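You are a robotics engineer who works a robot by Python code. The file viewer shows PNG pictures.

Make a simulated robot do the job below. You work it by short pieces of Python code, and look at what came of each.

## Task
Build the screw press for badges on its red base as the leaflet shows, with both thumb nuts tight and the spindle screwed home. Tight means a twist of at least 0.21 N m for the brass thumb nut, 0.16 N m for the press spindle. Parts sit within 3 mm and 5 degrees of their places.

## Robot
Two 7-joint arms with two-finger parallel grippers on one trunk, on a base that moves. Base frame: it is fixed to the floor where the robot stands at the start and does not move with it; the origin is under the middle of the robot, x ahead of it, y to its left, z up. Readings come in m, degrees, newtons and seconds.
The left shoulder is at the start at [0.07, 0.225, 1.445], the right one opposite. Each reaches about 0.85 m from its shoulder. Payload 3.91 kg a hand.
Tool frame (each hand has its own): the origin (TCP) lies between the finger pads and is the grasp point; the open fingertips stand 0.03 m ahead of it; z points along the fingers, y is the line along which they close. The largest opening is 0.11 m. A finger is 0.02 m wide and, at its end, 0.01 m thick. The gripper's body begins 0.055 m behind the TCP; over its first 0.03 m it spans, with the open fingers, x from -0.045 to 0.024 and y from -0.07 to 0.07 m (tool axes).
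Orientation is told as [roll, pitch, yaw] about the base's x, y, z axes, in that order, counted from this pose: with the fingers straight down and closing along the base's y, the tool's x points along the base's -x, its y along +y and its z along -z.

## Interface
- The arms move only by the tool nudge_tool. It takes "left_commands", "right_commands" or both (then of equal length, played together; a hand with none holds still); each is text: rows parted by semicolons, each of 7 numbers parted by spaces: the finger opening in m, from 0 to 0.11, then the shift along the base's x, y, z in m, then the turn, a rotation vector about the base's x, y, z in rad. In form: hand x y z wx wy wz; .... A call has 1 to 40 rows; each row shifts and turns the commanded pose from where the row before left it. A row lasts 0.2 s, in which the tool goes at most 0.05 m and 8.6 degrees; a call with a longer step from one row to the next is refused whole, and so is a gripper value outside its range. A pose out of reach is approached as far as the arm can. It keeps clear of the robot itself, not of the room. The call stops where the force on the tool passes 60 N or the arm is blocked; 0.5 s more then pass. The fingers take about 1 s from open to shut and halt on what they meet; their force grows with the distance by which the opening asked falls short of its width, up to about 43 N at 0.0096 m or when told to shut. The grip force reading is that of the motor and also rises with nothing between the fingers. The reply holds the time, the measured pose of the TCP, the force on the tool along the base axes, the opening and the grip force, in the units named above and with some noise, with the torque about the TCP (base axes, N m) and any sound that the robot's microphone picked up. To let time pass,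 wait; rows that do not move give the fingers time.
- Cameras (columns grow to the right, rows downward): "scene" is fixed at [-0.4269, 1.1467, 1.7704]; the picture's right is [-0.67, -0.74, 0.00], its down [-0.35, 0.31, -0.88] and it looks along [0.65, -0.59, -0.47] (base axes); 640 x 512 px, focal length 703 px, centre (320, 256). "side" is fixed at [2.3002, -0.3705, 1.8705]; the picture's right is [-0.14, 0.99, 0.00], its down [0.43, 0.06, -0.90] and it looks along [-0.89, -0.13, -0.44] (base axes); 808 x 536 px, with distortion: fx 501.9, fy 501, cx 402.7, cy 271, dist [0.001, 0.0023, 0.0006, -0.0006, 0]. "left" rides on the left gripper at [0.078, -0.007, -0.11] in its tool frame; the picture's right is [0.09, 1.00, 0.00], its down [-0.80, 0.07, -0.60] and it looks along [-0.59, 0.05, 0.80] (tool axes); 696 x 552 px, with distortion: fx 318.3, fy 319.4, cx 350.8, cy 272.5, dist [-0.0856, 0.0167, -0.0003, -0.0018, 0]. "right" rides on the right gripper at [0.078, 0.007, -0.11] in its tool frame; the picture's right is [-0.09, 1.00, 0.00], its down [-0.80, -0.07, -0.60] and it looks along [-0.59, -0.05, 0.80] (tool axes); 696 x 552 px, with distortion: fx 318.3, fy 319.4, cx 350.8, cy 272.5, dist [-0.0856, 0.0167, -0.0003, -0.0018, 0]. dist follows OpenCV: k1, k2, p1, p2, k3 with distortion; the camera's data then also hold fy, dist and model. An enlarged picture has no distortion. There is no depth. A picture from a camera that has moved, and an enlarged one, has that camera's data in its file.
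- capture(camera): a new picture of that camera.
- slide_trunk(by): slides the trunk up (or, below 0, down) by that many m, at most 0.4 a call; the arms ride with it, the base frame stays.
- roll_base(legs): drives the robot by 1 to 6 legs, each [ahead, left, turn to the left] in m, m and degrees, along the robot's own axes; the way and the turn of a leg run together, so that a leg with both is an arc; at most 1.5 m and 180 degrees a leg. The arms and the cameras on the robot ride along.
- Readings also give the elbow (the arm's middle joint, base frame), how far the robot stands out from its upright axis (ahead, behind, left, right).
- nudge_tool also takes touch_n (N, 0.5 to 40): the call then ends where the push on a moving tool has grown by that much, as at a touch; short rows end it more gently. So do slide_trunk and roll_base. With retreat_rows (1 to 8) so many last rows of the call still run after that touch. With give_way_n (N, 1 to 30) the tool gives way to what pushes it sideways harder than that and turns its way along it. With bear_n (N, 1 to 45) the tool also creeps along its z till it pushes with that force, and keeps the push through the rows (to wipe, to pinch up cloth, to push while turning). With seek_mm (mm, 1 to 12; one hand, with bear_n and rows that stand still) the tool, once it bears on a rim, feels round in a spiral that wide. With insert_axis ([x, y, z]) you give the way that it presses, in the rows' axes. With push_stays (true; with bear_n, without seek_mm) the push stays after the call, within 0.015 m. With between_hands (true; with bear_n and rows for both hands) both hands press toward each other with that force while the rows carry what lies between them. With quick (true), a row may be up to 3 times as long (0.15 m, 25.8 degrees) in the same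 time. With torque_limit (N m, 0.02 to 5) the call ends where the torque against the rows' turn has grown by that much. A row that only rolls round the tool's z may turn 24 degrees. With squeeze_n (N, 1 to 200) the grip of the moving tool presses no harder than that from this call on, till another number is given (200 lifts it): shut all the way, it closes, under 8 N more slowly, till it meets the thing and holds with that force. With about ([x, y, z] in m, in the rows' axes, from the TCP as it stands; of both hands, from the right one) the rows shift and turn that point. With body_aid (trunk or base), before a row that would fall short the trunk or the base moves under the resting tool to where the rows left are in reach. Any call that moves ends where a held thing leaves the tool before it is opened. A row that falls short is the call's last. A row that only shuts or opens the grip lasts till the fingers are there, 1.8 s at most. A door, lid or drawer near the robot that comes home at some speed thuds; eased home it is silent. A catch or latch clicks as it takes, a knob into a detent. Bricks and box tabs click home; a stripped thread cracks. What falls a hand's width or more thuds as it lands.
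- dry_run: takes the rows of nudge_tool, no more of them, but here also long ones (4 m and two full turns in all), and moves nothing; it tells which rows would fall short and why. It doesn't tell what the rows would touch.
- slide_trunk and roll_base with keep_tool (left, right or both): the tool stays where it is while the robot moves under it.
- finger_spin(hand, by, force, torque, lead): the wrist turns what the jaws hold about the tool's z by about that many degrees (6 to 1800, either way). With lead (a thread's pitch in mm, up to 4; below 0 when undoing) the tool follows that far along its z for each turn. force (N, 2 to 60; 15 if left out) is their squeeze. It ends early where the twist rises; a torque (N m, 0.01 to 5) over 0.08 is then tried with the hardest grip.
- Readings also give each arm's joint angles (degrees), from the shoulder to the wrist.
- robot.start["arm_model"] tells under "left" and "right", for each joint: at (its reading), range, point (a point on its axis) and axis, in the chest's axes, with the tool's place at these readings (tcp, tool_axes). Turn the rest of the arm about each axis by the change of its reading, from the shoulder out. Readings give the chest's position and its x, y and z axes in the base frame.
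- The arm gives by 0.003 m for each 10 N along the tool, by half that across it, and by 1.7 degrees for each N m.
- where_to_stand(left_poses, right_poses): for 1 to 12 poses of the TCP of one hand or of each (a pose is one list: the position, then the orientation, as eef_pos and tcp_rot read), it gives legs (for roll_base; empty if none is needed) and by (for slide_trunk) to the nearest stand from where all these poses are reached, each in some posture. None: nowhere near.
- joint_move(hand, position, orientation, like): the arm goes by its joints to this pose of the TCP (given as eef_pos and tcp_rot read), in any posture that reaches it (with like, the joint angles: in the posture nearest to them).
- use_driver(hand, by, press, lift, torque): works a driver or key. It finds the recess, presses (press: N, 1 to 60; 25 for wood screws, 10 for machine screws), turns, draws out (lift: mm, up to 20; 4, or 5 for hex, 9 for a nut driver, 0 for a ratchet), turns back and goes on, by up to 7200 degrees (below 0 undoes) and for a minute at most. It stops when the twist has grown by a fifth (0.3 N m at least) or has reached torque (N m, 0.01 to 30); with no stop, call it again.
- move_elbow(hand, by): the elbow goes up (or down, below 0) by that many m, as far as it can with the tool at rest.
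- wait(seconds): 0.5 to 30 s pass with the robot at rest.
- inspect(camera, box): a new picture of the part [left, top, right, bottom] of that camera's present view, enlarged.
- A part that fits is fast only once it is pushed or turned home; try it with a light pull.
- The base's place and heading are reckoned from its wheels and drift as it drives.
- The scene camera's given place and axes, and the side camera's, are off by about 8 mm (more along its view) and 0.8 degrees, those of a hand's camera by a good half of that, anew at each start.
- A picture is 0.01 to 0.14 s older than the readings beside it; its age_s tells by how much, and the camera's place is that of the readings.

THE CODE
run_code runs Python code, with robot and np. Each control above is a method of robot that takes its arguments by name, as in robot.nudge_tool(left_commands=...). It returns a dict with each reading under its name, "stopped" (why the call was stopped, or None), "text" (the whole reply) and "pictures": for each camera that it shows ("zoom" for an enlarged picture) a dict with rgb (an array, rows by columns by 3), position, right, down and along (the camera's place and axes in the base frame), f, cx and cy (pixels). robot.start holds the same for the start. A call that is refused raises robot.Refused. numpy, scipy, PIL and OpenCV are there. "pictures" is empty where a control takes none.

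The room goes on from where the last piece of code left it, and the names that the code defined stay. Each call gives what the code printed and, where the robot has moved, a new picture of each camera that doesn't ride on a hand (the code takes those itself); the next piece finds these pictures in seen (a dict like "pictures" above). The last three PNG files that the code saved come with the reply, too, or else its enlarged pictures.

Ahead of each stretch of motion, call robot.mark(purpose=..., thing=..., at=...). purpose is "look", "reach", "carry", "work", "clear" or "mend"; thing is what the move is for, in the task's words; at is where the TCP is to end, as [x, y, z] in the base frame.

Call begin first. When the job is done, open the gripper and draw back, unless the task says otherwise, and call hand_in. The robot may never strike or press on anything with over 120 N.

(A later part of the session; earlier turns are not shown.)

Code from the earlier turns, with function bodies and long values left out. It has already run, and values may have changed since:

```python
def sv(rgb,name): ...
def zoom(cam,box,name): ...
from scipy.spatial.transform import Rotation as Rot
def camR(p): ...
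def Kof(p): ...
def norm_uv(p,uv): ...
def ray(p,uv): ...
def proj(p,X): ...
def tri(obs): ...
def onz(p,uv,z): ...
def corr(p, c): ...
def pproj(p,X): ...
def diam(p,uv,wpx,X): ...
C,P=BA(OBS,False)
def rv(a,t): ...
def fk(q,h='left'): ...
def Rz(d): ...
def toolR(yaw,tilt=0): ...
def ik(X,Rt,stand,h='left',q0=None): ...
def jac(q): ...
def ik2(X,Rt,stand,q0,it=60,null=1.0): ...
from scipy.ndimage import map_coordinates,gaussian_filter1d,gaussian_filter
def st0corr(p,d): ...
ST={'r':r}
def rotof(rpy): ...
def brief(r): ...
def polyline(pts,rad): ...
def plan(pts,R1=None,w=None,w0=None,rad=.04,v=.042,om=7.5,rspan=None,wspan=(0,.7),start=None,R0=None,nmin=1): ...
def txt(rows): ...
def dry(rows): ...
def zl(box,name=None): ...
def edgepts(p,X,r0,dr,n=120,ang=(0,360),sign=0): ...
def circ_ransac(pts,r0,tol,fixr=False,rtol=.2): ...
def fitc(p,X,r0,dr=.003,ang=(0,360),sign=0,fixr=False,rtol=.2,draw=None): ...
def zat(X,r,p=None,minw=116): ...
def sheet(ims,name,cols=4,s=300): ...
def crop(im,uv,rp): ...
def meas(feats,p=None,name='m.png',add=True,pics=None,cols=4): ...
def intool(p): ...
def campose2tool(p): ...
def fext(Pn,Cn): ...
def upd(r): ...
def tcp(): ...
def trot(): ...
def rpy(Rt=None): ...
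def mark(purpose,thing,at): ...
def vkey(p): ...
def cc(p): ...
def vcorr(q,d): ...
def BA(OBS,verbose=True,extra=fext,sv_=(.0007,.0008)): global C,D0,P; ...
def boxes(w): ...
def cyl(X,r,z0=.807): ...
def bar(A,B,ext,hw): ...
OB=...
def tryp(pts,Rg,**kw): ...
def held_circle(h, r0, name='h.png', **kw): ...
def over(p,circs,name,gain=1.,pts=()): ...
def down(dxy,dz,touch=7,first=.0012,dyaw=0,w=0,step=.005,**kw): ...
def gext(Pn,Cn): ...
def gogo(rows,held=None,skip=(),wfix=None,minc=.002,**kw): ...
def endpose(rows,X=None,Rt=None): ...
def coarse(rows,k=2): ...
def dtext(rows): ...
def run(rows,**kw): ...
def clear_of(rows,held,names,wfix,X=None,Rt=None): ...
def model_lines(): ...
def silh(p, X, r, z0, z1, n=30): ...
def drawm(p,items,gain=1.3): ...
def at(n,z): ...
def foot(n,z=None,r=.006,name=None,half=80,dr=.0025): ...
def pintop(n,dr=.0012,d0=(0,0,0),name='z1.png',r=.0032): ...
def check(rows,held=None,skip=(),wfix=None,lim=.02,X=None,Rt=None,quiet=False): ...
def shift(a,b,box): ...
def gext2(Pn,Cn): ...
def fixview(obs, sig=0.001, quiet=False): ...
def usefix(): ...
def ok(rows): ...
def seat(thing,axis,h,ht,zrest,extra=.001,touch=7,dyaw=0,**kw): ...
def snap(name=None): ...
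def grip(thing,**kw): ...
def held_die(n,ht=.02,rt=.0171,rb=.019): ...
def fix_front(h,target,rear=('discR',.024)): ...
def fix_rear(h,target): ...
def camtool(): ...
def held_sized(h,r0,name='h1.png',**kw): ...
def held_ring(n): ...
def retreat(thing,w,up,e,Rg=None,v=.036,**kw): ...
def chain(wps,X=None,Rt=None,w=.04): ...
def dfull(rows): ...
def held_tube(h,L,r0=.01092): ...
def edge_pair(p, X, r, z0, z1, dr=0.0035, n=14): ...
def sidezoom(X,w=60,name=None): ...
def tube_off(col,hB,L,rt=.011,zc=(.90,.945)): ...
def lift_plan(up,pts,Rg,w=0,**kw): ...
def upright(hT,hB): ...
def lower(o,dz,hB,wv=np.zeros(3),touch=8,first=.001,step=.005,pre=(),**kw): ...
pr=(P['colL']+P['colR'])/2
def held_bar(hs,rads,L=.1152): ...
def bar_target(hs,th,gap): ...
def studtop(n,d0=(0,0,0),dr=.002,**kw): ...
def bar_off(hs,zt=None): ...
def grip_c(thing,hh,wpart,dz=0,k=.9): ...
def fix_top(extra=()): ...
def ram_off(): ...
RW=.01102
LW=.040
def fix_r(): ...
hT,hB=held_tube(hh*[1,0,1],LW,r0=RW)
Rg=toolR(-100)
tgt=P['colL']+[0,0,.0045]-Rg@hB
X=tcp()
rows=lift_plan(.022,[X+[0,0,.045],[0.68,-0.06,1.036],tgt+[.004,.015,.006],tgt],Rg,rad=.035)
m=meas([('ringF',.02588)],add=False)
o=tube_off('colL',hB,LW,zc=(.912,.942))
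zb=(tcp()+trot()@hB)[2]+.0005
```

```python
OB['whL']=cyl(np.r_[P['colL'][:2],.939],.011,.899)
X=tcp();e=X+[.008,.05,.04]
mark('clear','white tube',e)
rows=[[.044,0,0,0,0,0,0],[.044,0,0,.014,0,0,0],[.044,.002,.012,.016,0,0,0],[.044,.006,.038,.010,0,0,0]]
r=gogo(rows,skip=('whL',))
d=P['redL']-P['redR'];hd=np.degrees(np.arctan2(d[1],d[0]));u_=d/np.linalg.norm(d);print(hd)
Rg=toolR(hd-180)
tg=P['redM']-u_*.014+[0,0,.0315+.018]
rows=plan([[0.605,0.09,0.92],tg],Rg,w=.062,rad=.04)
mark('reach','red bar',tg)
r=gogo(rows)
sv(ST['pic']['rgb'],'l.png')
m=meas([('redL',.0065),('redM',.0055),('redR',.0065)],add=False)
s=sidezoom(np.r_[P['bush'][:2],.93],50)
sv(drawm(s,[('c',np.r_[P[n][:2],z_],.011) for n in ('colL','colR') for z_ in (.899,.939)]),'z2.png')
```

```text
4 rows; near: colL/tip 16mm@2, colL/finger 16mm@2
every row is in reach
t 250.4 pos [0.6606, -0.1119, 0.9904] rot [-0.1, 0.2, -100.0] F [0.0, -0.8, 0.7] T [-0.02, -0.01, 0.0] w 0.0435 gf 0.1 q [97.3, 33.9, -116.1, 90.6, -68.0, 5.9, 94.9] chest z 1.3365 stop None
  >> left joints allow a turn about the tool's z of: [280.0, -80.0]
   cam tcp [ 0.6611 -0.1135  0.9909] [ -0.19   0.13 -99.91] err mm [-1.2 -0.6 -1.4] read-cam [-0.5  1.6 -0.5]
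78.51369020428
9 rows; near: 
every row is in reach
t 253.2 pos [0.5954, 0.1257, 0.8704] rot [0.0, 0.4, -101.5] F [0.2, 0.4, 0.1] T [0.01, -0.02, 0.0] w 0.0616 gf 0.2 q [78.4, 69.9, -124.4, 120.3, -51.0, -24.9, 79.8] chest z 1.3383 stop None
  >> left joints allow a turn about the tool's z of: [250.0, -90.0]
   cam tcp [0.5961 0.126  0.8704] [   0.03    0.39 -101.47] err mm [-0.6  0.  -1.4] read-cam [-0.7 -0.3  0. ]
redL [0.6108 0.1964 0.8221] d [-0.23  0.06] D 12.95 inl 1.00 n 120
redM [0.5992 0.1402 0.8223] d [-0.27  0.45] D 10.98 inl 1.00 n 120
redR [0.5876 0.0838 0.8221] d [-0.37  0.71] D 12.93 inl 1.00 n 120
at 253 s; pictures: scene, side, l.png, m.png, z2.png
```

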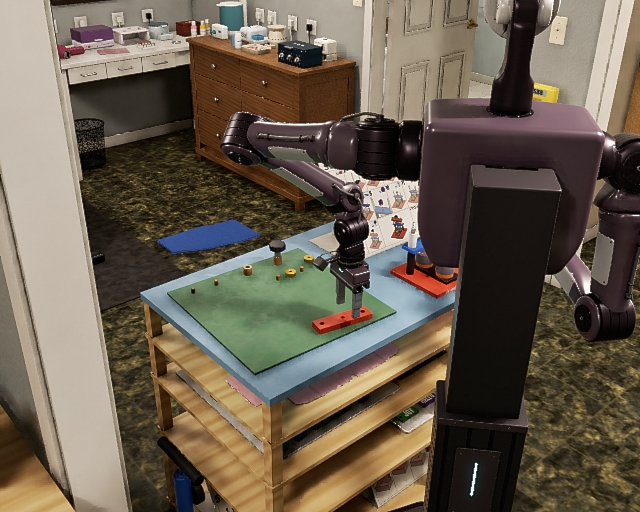

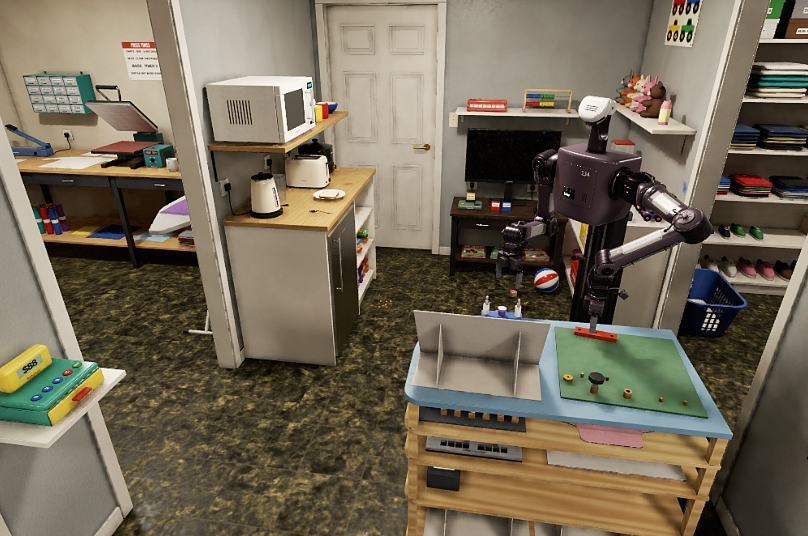

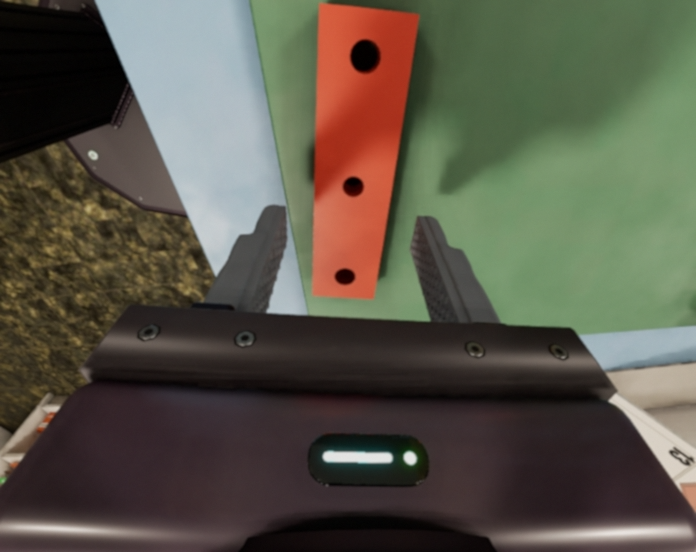

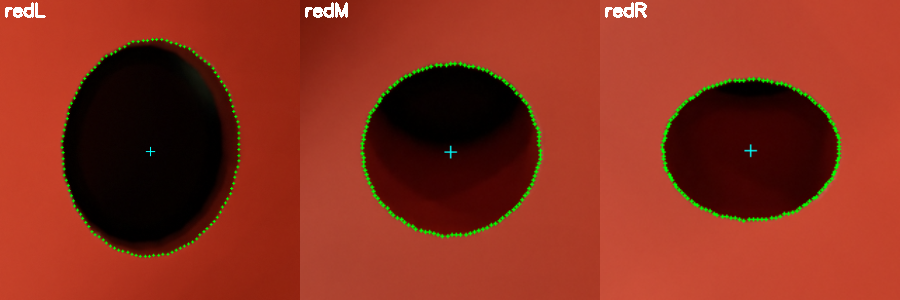

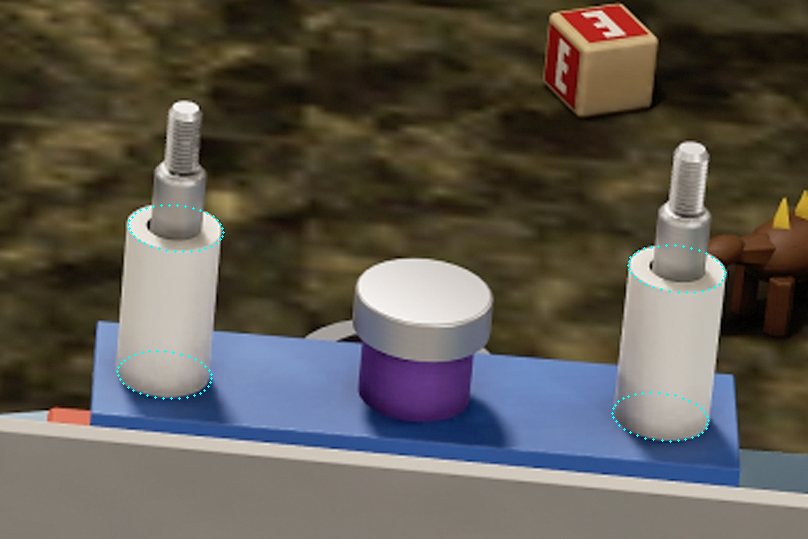

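```python
XL,XM,XR=[m[k]['X'] for k in ('redL','redM','redR')]
d=XL-XR;hd=np.degrees(np.arctan2(d[1],d[0]));u_=d/np.linalg.norm(d);print(hd,np.linalg.norm(d))
tg=(XL+XR)/2-u_*.018;tg[2]=.8418
mark('reach','red bar',tg)
d=tg-tcp();wv=Rot.from_matrix(toolR(hd-180)@trot().T).as_rotvec();print(d,np.degrees(wv))
rows=[[.056,d[0],d[1],d[2]*.35,*wv],[.056,0,0,d[2]*.45,0,0,0],[.056,0,0,d[2]*.2,0,0,0]]
r=run(rows)
hs=[trot().T@(X_-tcp()) for X_ in (XL,XM,XR)];RADS=(.0065,.0055,.0065)
hs=held_bar(hs,RADS)
sv(ST['pic']['rgb'],'l.png')
```

```text
78.38004029762362 0.1149911195083233
[-0.0005 -0.0035 -0.0286] [-0.3727  0.11   -0.1541]
t 254.3 pos [0.5948, 0.1226, 0.8435] rot [0.2, -0.1, -101.5] F [-0.7, 0.2, -0.3] T [0.0, 0.01, 0.01] w 0.0554 gf 0.1 q [74.3, 66.4, -124.8, 115.7, -45.6, -25.4, 77.9] chest z 1.3383 stop None
  >> left joints allow a turn about the tool's z of: [250.0, -100.0]
   cam tcp [0.5965 0.1208 0.8428] [   0.08   -0.17 -101.5 ] err mm [ 0.9 -1.7  1. ] read-cam [-1.7  1.8  0.7]
in tool [76.49 -0.57 20.55] D 12.99 inl 1.00
in tool [18.87 -0.75 20.52] D 11.03 inl 1.00
in tool [-38.91  -0.88  20.79] D 12.99 inl 1.00
  by size [[76.49, -0.58, 20.32], [18.97, -0.76, 20.29], [-38.71, -0.9, 20.56]] mid error [ 0.08 -0.02 -0.15]
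at 254 s; pictures: scene, side, h1.png, h2.png, l.png
```

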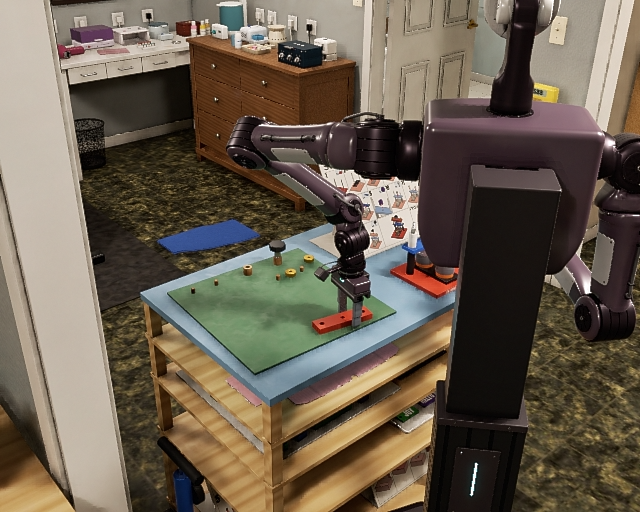

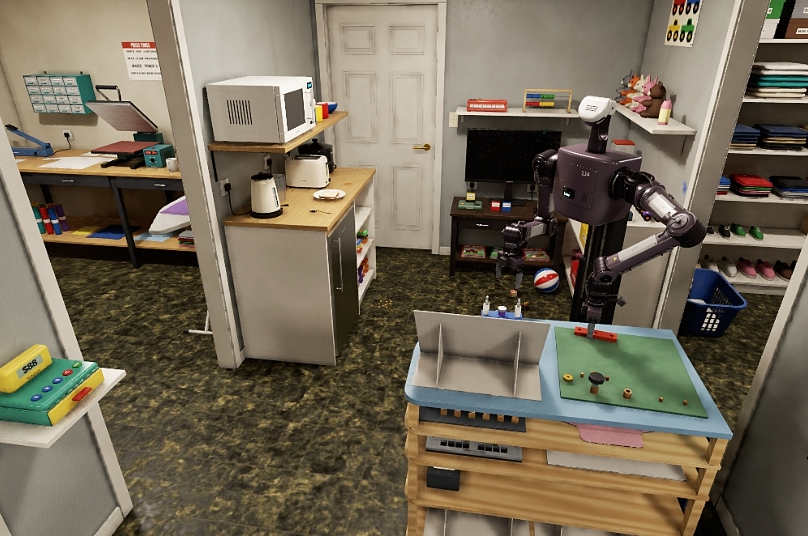

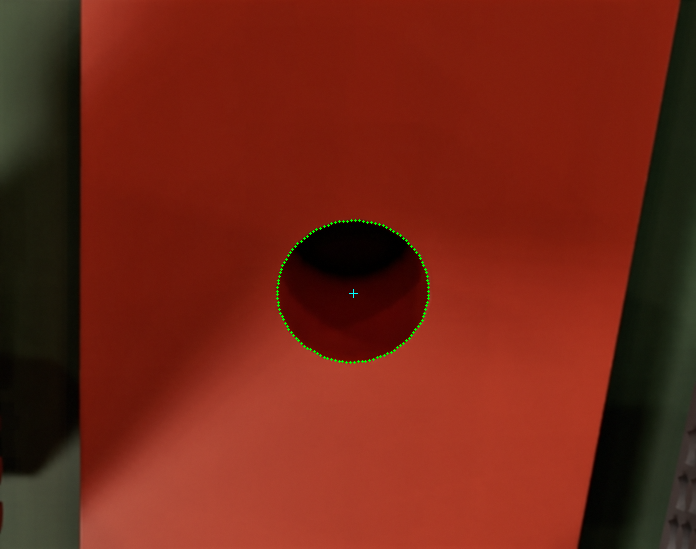

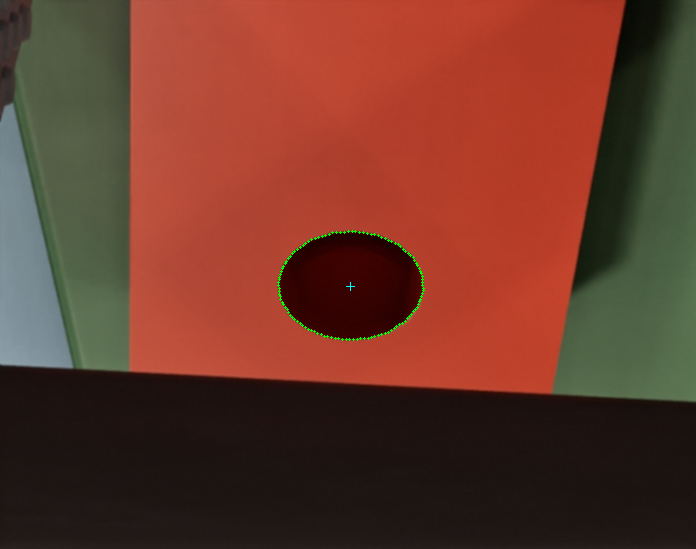

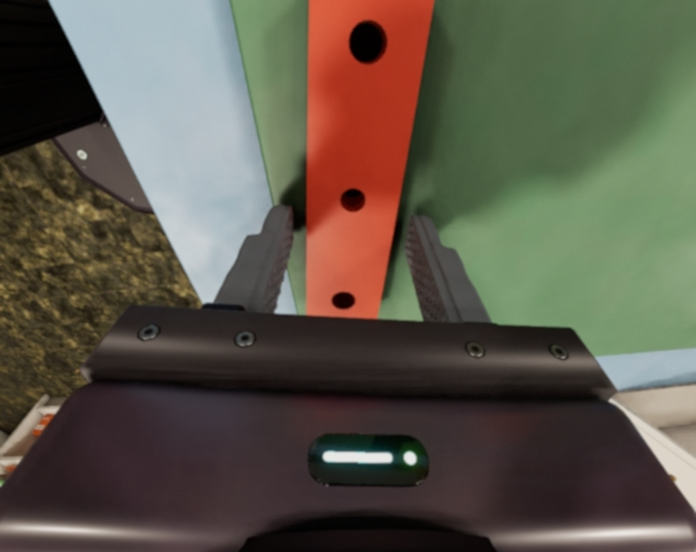

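```python
r=grip_c('red bar',hs[1],.040,dz=-.0015)
hs=held_bar([h*[1,0,1]-[0,0,.0015] for h in hs],RADS)
```

```text
t 255.7 pos [0.5945, 0.1232, 0.8405] rot [0.0, -0.1, -101.6] F [0.1, -1.1, -0.4] T [-0.11, 0.0, 0.01] w 0.0392 gf 42.3 q [73.9, 66.3, -124.8, 115.4, -45.2, -25.3, 77.7] chest z 1.3383 stop None
  >> left joints allow a turn about the tool's z of: [250.0, -100.0]
   cam tcp [0.596  0.1217 0.8412] [  -0.1    -0.14 -101.38] err mm [ 0.2  0.8 -0.1] read-cam [-1.5  1.5 -0.7]
in tool [76.46  0.25 18.82] D 13.06 inl 0.99
in tool [18.64  0.03 18.79] D 11.07 inl 1.00
in tool [-39.38  -0.22  19.06] D 13.03 inl 1.00
  by size [[76.46, 0.21, 18.12], [18.95, -0.01, 18.09], [-38.74, -0.26, 18.36]] mid error [ 0.09  0.01 -0.15]
at 256 s; pictures: scene, side, h0.png, h1.png, h2.png
```

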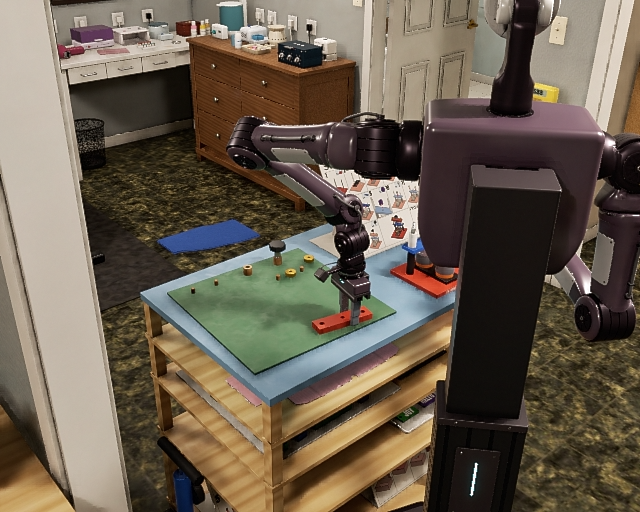

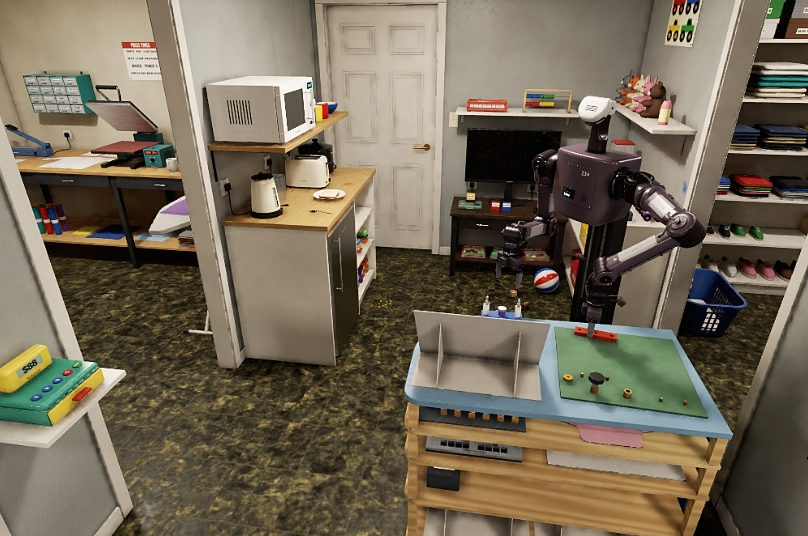

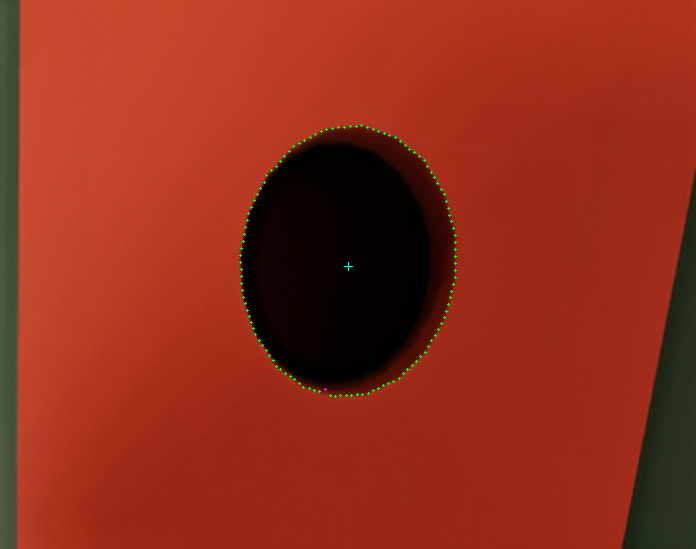

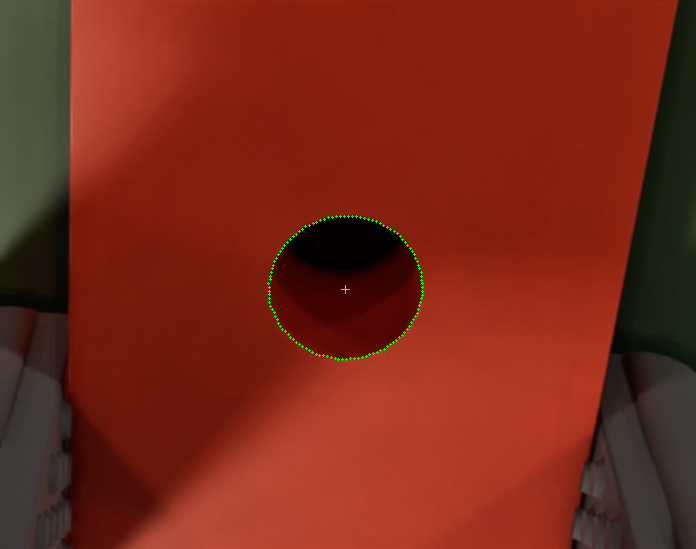

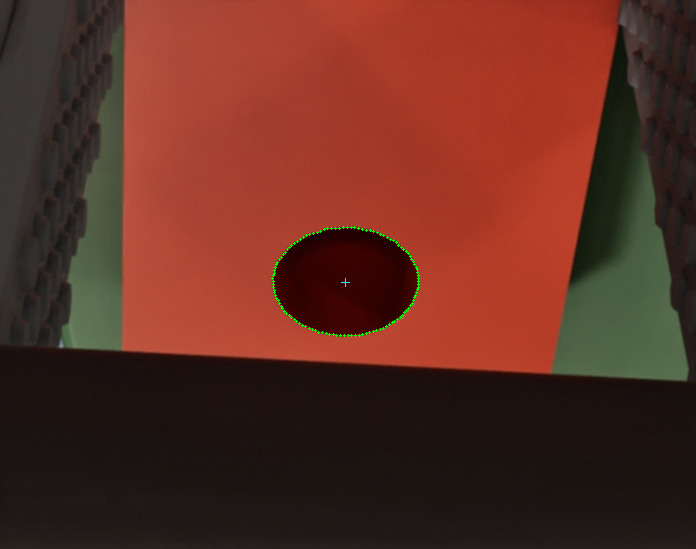

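```python
OB.pop('red',None)
tgt,Rg,yw=bar_target(hs,.016,.004);print(tgt,yw)
X=tcp()
held=([hs[2][0]-.021,-.0205,hs[1][2]],[hs[0][0]+.021,.0205,hs[1][2]+.016])
rows=lift_plan(.016,[X+[0,0,.04],[0.63,-0.04,1.02],tgt+[-.003,.02,.009],tgt],Rg,rad=.035)
mark('carry','red bar',tgt)
r=gogo(rows,held=held,wfix=.04)
sv(ST['pic']['rgb'],'l.png')
hs=held_bar(hs,RADS)
z=zat(P['colL'],.012);s=sidezoom(np.r_[P['bush'][:2],.965],56)
sv(ST['pic']['rgb'],'l.png');sv(z['rgb'],'z1.png');sv(s['rgb'],'z2.png')
```

```text
[ 0.6538 -0.236   1.009 ] -90.09145621434081
13 rows; near: colL/held 4mm@12, colR/held 4mm@12, colL/tip 17mm@9
every row is in reach
t 259.4 pos [0.6511, -0.2341, 1.0082] rot [0.2, -0.2, -90.4] F [-0.3, -0.9, -2.2] T [-0.07, -0.01, 0.0] w 0.0392 gf 42.5 q [94.5, 11.0, -113.2, 59.9, -72.1, 14.4, 98.4] chest z 1.3348 stop None
  >> left joints allow a turn about the tool's z of: [290.0, -80.0]
   cam tcp [ 0.6543 -0.2342  1.0088] [  0.29  -0.27 -90.33] err mm [ 0.6  1.8 -0.2] read-cam [-3.2  0.1 -0.6]
in tool [76.42  0.22 18.12] D 12.99 inl 0.76
in tool [18.99 -0.02 18.09] D 11.02 inl 0.98
in tool [-38.68  -0.24  18.36] D 12.93 inl 1.00
  by size [[76.42, 0.23, 18.22], [18.95, -0.01, 18.19], [-38.78, -0.24, 18.47]] mid error [ 0.13 -0.01 -0.15]
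at 259 s; pictures: scene, side, l.png, z1.png, z2.png
```

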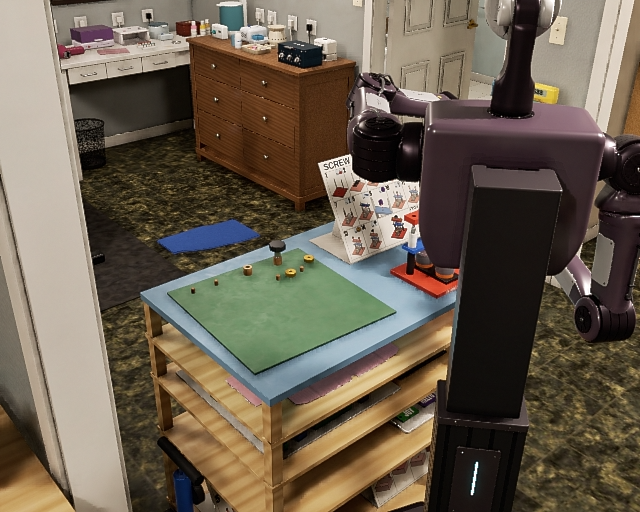

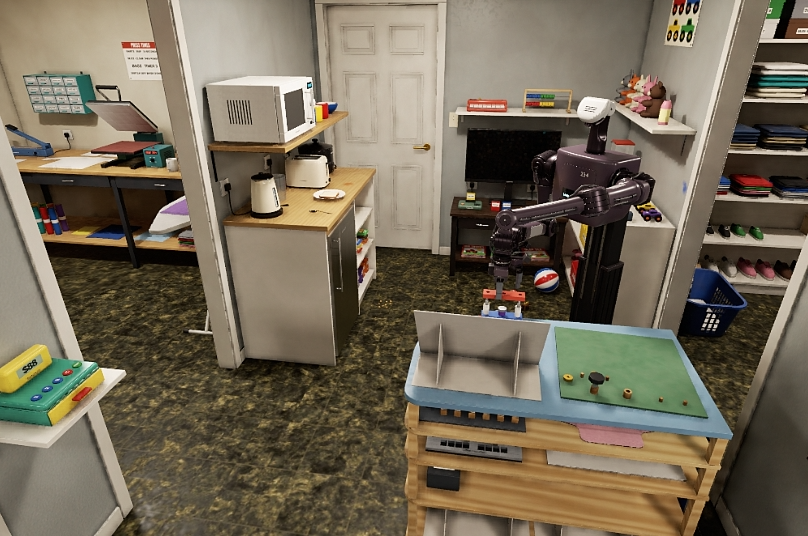

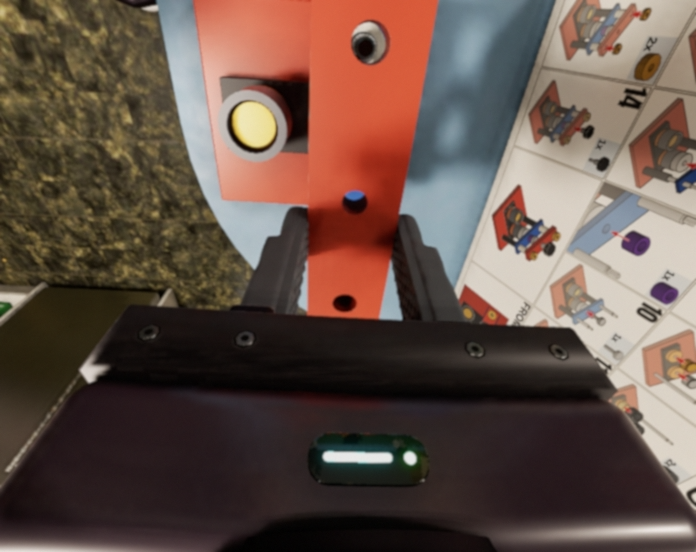

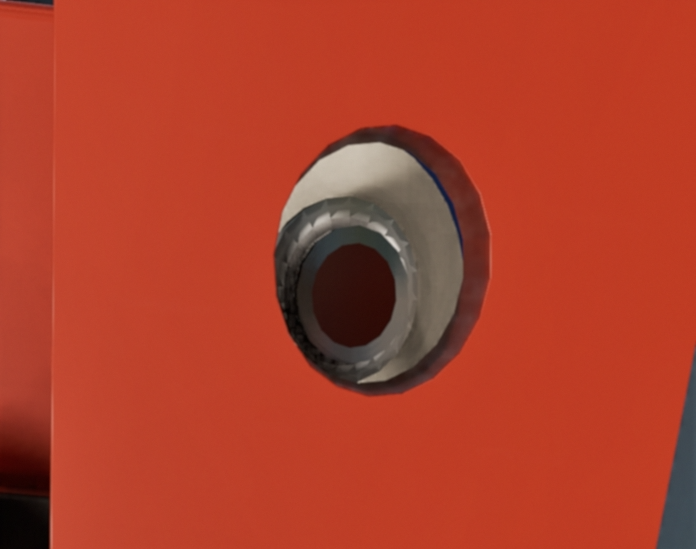

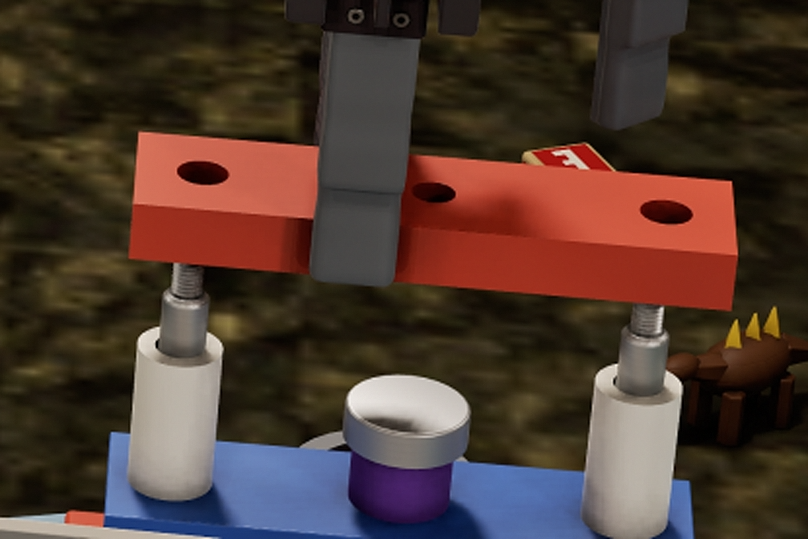

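```python
mm,sL=fix_top()
def bar_rep():
    out=[]
    for n,h in (('colL',hs[0]),('colR',hs[2])):
        Xh=tcp()+trot()@h;Xb=tcp()+trot()@(h+[0,0,.016]);print(n,'hole top',Xh,'bottom off stud',np.round((Xb-P[n])*1000,2));out.append(Xb-P[n])
    s=sidezoom(np.r_[P['bush'][:2],.965],56)
    for n,h in (('colL',hs[0]),('colR',hs[2])):
        Xh=tcp()+trot()@h;o_=fitc(s,Xh,.0065,dr=.002,fixr=True);print(' side',n,np.round((o_['X']-P[n])*1000,2),'inl %.2f'%o_['inl'])
    return out
out=bar_rep()
```

```text
ringF [ 0.5801 -0.2176  0.862 ] d [-0.09 -0.44] D 51.85 inl 0.99 n 120
stud colL [ 0.49 -0.06  0.  ] D 5.88 inl 1.00
view shift [-0.4   0.07 -0.83] res [-0.3  0.1  0.7 -0.4] tcp [ 0.6539 -0.2341  1.008 ]
colL hole top [ 0.6547 -0.1578  0.9894] bottom off stud [0.67 1.67 2.64]
colR hole top [ 0.6535 -0.2729  0.9897] bottom off stud [0.2  1.71 2.93]
 side colL [-0.1   2.38 18.64] inl 0.82
 side colR [-1.3   1.85 18.93] inl 0.88
at 259 s; pictures: m.png
```

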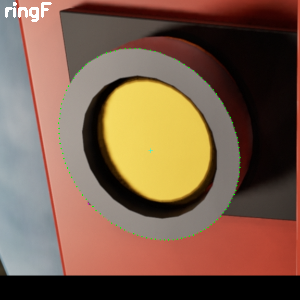

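```python
hBm=(hs[0]+hs[2])/2+[0,0,.016]
zb=(tcp()+trot()@hBm)[2]
mark('carry','red bar',np.r_[pr[:2],.939]-trot()@hBm)
r=lower(np.array([.0004,.0016]),zb-.958,hBm,wv=np.radians([0,0,.2]),touch=6)
mm,sL=fix_top();out=bar_rep()
z=zat(P['colL'],.012);s=sidezoom(np.r_[P['bush'][:2],.965],56);sheet([z['rgb'],s['rgb']],'z1.png',2,696)
```

```text
t 260.6 pos [0.6523, -0.2362, 0.9936] rot [0.2, -0.2, -90.4] F [0.2, -0.1, -2.0] T [-0.04, 0.02, -0.03] w 0.0392 gf 42.8 q [92.7, 10.1, -113.7, 58.2, -70.9, 13.8, 98.1] chest z 1.3348 stop None
  >> left joints allow a turn about the tool's z of: [290.0, -80.0]
   cam tcp [ 0.6519 -0.2368  0.9932] [  0.36  -0.42 -90.47] err mm [-1.7 -1.1  0.8] read-cam [0.4 0.6 0.4]
ringF [ 0.5789 -0.2192  0.862 ] d [-1.23 -2.  ] D 51.77 inl 1.00 n 120
stud colL [-0.91 -1.64  0.  ] D 5.97 inl 1.00
view shift [ 0.95  1.64 -0.54] res [ 0.   0.   0.3 -0.6] tcp [ 0.6528 -0.2351  0.9927]
colL hole top [ 0.6538 -0.1588  0.9739] bottom off stud [ -0.21   0.54 -12.85]
colR hole top [ 0.6524 -0.274   0.9745] bottom off stud [ -0.97   0.57 -12.25]
 side colL [-0.84  1.28  3.15] inl 0.87
 side colR [-1.59  0.77  3.75] inl 0.87
at 261 s; pictures: scene, side, m.png, z1.png
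```

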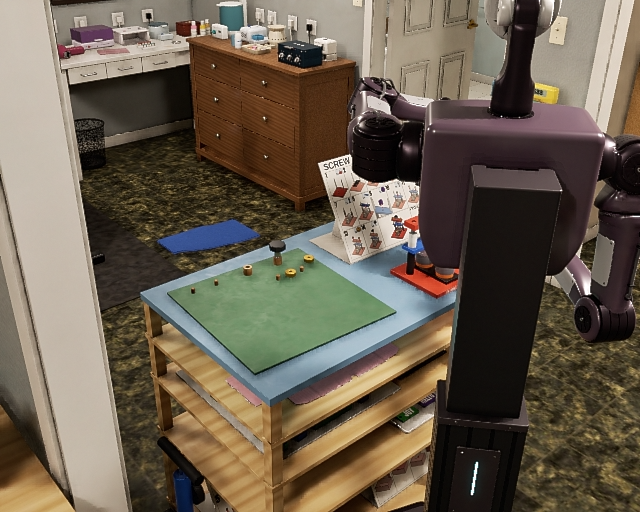

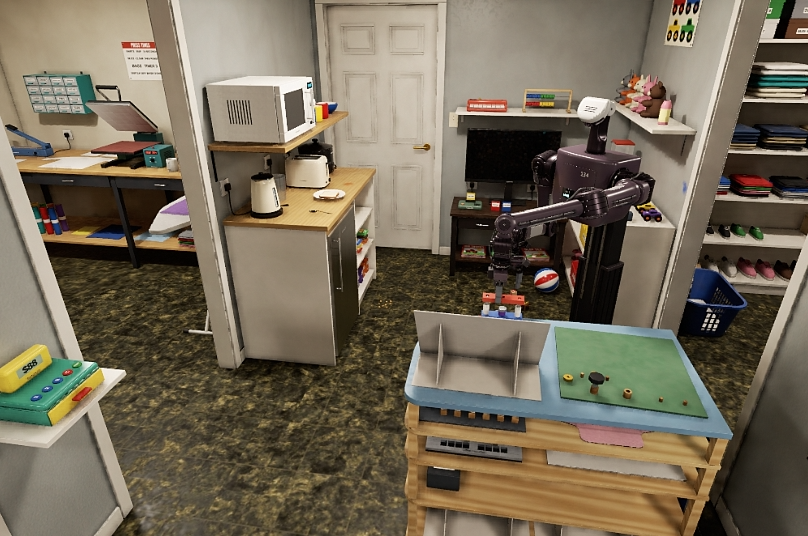

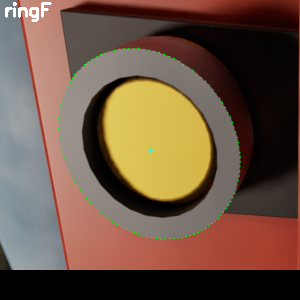

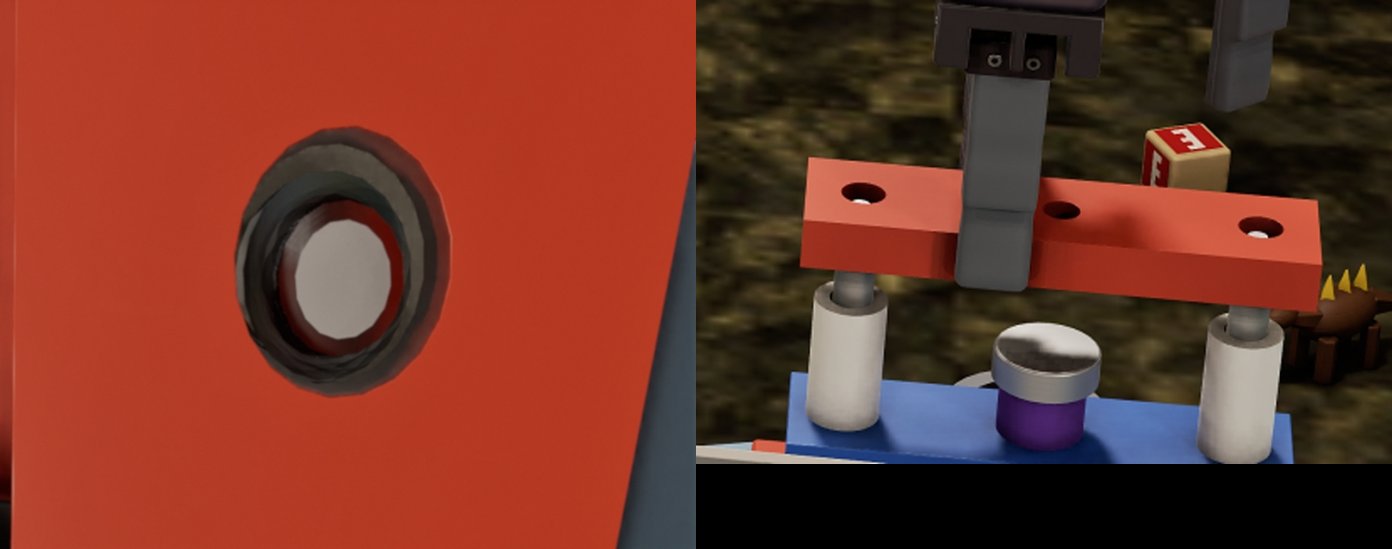

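```python
r=run([[0,.0006,-.0006,-.0015,0,0,np.radians(.35)]],touch_n=6)
mm,sL=fix_top();out=bar_rep()
```

```text
t 261.2 pos [0.6529, -0.237, 0.9907] rot [0.7, 0.1, -89.9] F [0.1, -0.4, -2.1] T [-0.04, 0.01, 0.0] w 0.0392 gf 42.3 q [92.5, 9.4, -113.9, 57.2, -71.2, 13.9, 98.2] chest z 1.3348 stop None
  >> left joints allow a turn about the tool's z of: [290.0, -80.0]
   cam tcp [ 0.6536 -0.2388  0.9921] [  0.59  -0.17 -89.93] err mm [ 0.2 -3.1  0.9] read-cam [-0.7  1.8 -1.4]
ringF [ 0.5797 -0.2208  0.862 ] d [-0.5  -3.68] D 51.89 inl 0.99 n 120
stud colL [ 0.13 -2.93  0.  ] D 5.97 inl 1.00
view shift [-0.03  2.95 -1.12] res [-0.1  0.1  0.4 -1.2] tcp [ 0.6536 -0.2359  0.991 ]
colL hole top [ 0.6539 -0.1595  0.9725] bottom off stud [  0.01  -0.05 -14.22]
colR hole top [ 0.6536 -0.2747  0.9726] bottom off stud [  0.33  -0.03 -14.14]
 side colL [-1.5   0.73  1.78] inl 0.86
 side colR [-0.72  0.13  1.86] inl 0.82
at 261 s; pictures: scene, side, m.png
```

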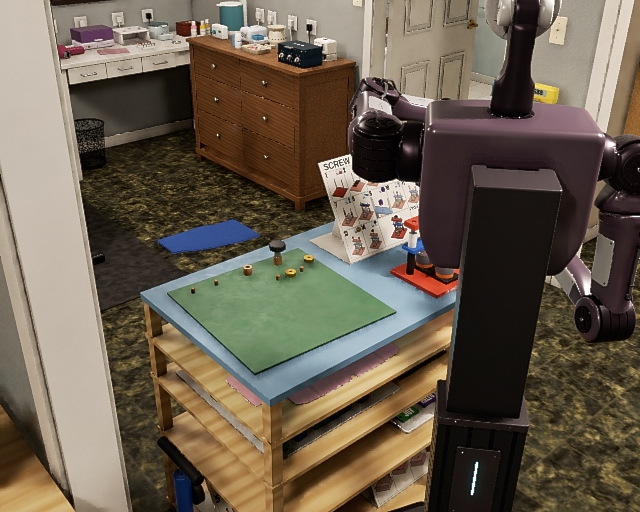

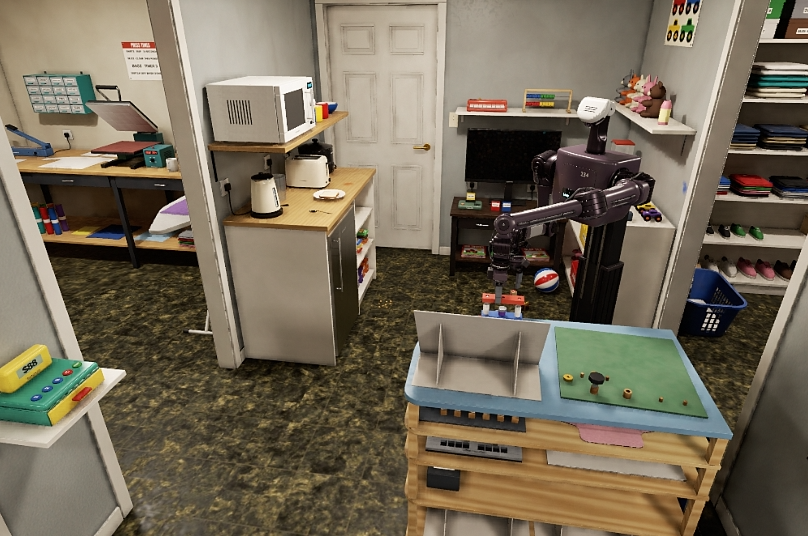

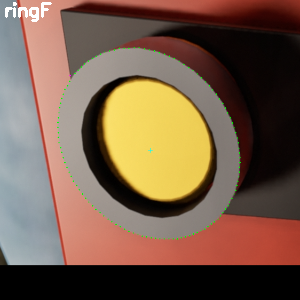

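```python
zb=(tcp()+trot()@hBm)[2];print(zb)
r=lower(np.zeros(2),zb-.939+.002,hBm,touch=8,pre=(.002,.002),step=.004)
print('bottom',tcp()+trot()@hBm)
s=sidezoom(np.r_[P['bush'][:2],.945],56)
sv(drawm(s,[('c',np.r_[P[n][:2],.955],.0065) for n in ('colL','colR')]),'z2.png')
```

```text
0.956579308995838
t 263.1 pos [0.6522, -0.2374, 0.9741] rot [0.6, 0.0, -90.0] F [-0.5, -0.6, 2.0] T [-0.07, 0.03, 0.01] w 0.0392 gf 42.8 q [90.3, 8.3, -115.3, 55.1, -68.8, 13.7, 97.9] chest z 1.34 stop None
  >> left joints allow a turn about the tool's z of: [290.0, -90.0]
   cam tcp [ 0.6522 -0.2378  0.9738] [  0.61  -0.24 -89.87] err mm [-1.3 -2.   2.4] read-cam [-0.   0.4  0.3]
bottom [ 0.6526 -0.2191  0.9394]
at 263 s; pictures: scene, side, z2.png
```

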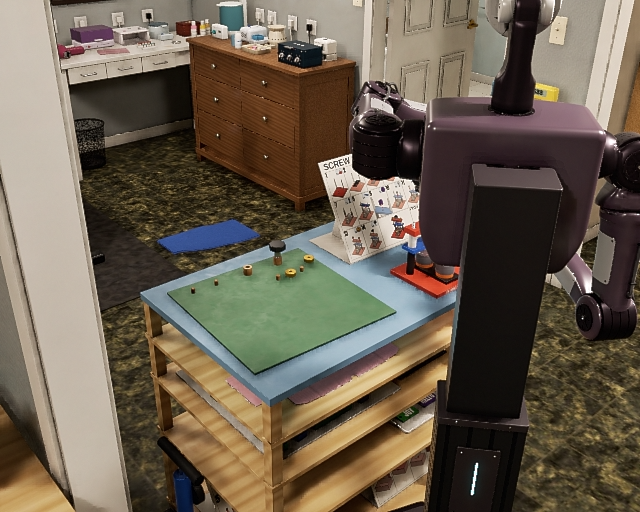

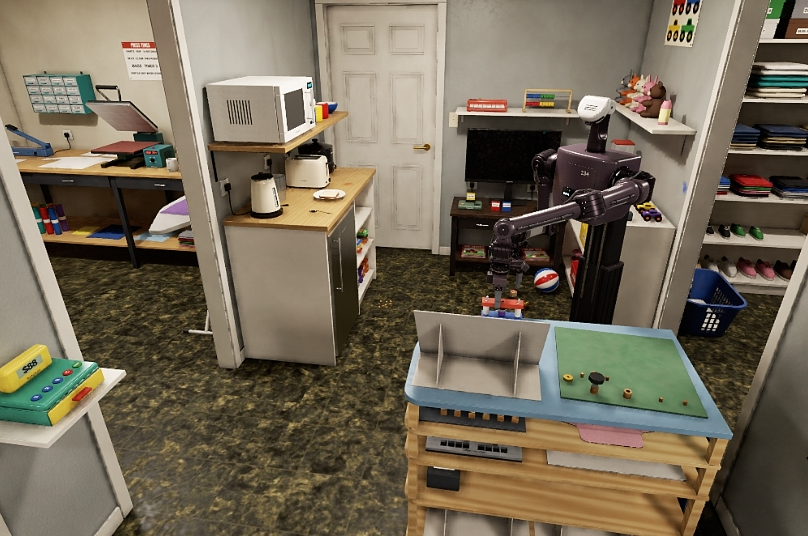

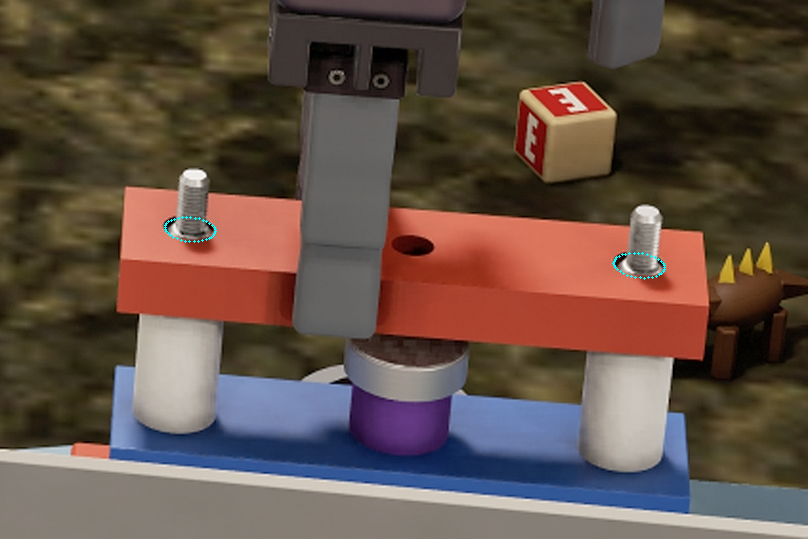

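```python
OB['redP']=np.vstack([bar(np.r_[P['colR'][:2],z_],np.r_[P['colL'][:2],z_],.0175,.02) for z_ in (.939,.947,.955)])
e=np.array([0.664,-0.222,1.018])
r=retreat('red bar',.056,.036,e,trot(),skip=('redP',))
mm,sL=fix_top()
sR=studtop('colR')
P['redH']=np.r_[pr[:2],.955]
m=meas([('redH',.0055,dict(dr=.002))],add=False)
s=sidezoom(np.r_[P['colL'][:2],.962],20,'z2.png')
```

```text
5 rows; near: 
every row is in reach
t 265.5 pos [0.6639, -0.2199, 1.0163] rot [0.4, 0.0, -90.1] F [-0.1, -0.1, 0.0] T [0.02, -0.02, 0.0] w 0.0563 gf 0.0 q [94.9, 13.7, -112.7, 61.9, -72.9, 13.6, 97.9] chest z 1.3397 stop None
  >> left joints allow a turn about the tool's z of: [290.0, -80.0]
   cam tcp [ 0.6652 -0.2206  1.0175] [  0.46  -0.09 -89.9 ] err mm [ 1.2  1.4 -0.5] read-cam [-1.3  0.7 -1.2]
ringF [ 0.579  -0.2181  0.862 ] d [-1.18 -0.9 ] D 51.98 inl 0.99 n 120
stud colL [-0.46 -0.22  0.  ] D 5.99 inl 1.00
view shift [ 0.47  0.15 -1.17] res [-0.3  0.3  0.8 -1.1] tcp [ 0.6657 -0.2204  1.0163]
stud colR [ 0.03 -0.5   0.  ] D 5.99 inl 0.84
redH [ 0.6536 -0.2178  0.955 ] d [-0.16 -0.66] D 11.05 inl 1.00 n 120
at 265 s; pictures: scene, side, l.png, m.png, z2.png
```

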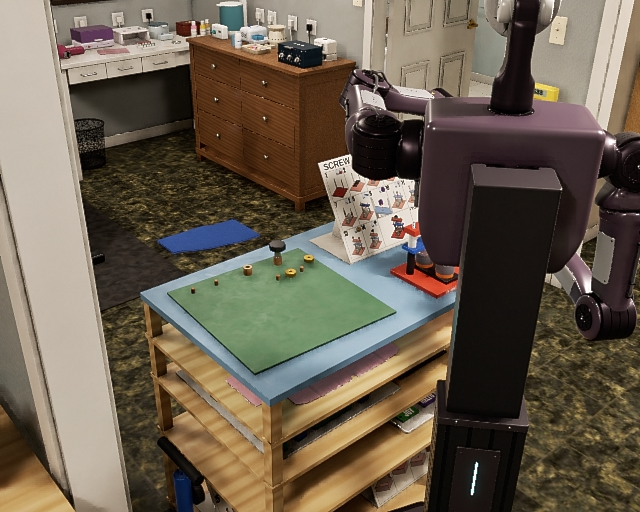

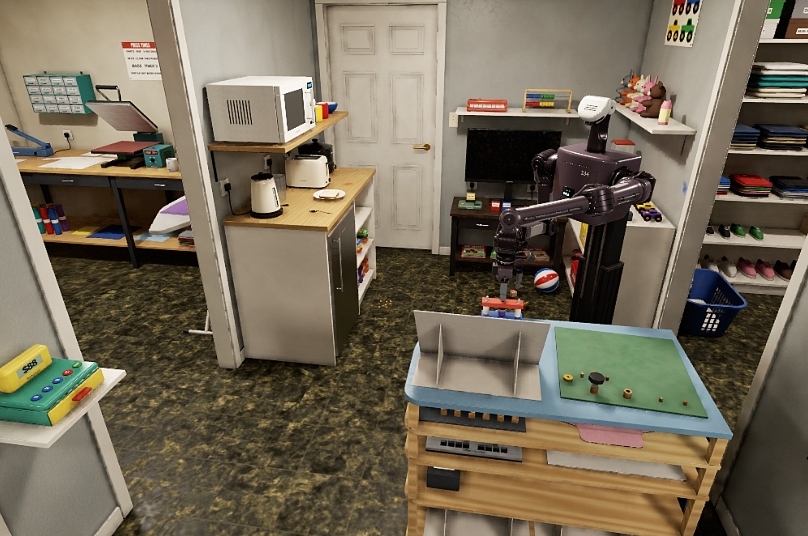

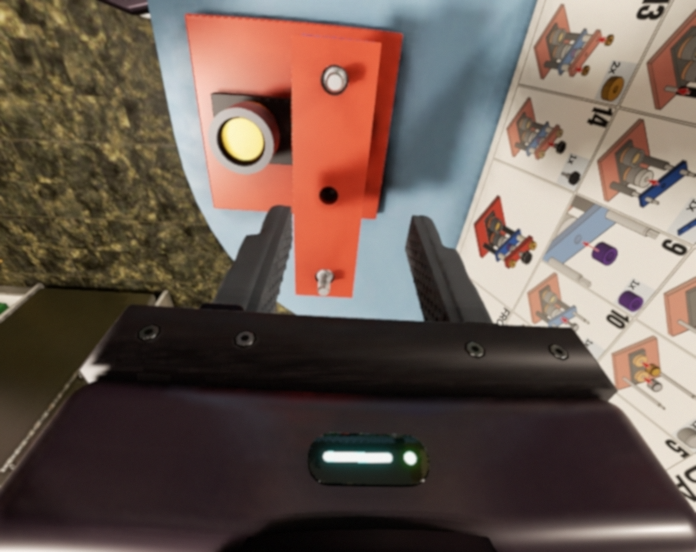

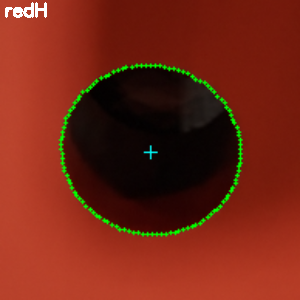

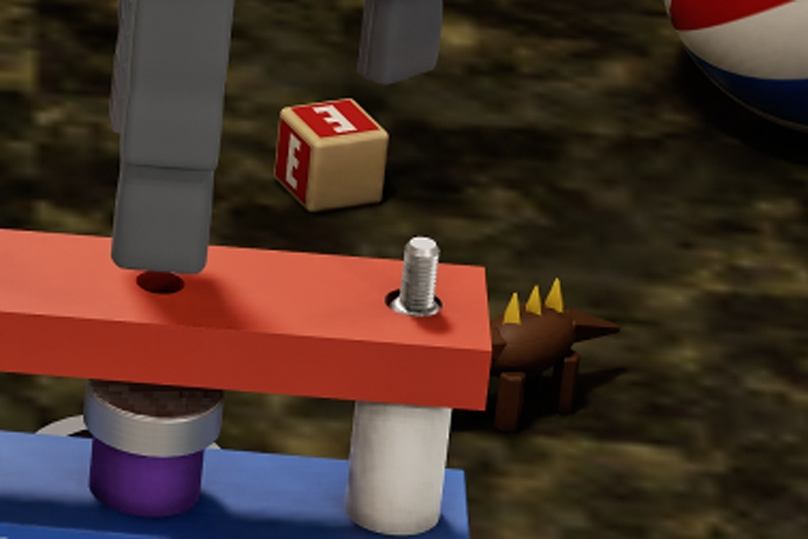

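```python
fixview([(sL['pic'],sL['uv'],P['colL'],1.),(sR['pic'],sR['uv'],P['colR'],1.),(mm['ringF']['pic'],mm['ringF']['uv'],P['ringF'],3.)])
m=meas([('redH',.0055,dict(dr=.002))],add=False)
P['redH']=m['redH']['X'].copy()
z=zat(P['colR']-[0,0,.008],.008)
q=cc(z);zs=np.linspace(.956,.9695,271)
dirc=(q['position']-P['colR'])[:2];dirc/=np.linalg.norm(dirc)
prof=0
for a in (-.5,-.25,0,.25,.5):
    dv=np.array([[np.cos(a),-np.sin(a)],[np.sin(a),np.cos(a)]])@dirc
    uv=pproj(q,np.c_[np.tile(P['colR'][:2]+dv*.004,(len(zs),1)),zs]);prof=prof+map_coordinates(z['rgb'].astype(float).mean(2),[uv[:,1],uv[:,0]],order=1)
pf=prof-gaussian_filter1d(prof,20);ps=np.linspace(.7,3,231);A=[abs((pf*np.hanning(len(pf))*np.exp(2j*np.pi*zs*1000/p_)).sum()) for p_ in ps];print('pitch',ps[np.argmax(A)])
sv(z['rgb'],'z1.png')
zl([500,0,640,110],'z2.png');zl([490,85,620,195],'z3.png');
```

```text
view shift [ 0.43  0.06 -1.84] res [-0.   0.2  0.  -0.2  0.4 -0.7] tcp [ 0.6656 -0.2205  1.0157]
redH [ 0.6536 -0.2176  0.955 ] d [-0.19 -0.49] D 11.00 inl 1.00 n 120
pitch 1.2399999999999998
at 265 s; pictures: z1.png, z2.png, z3.png
```

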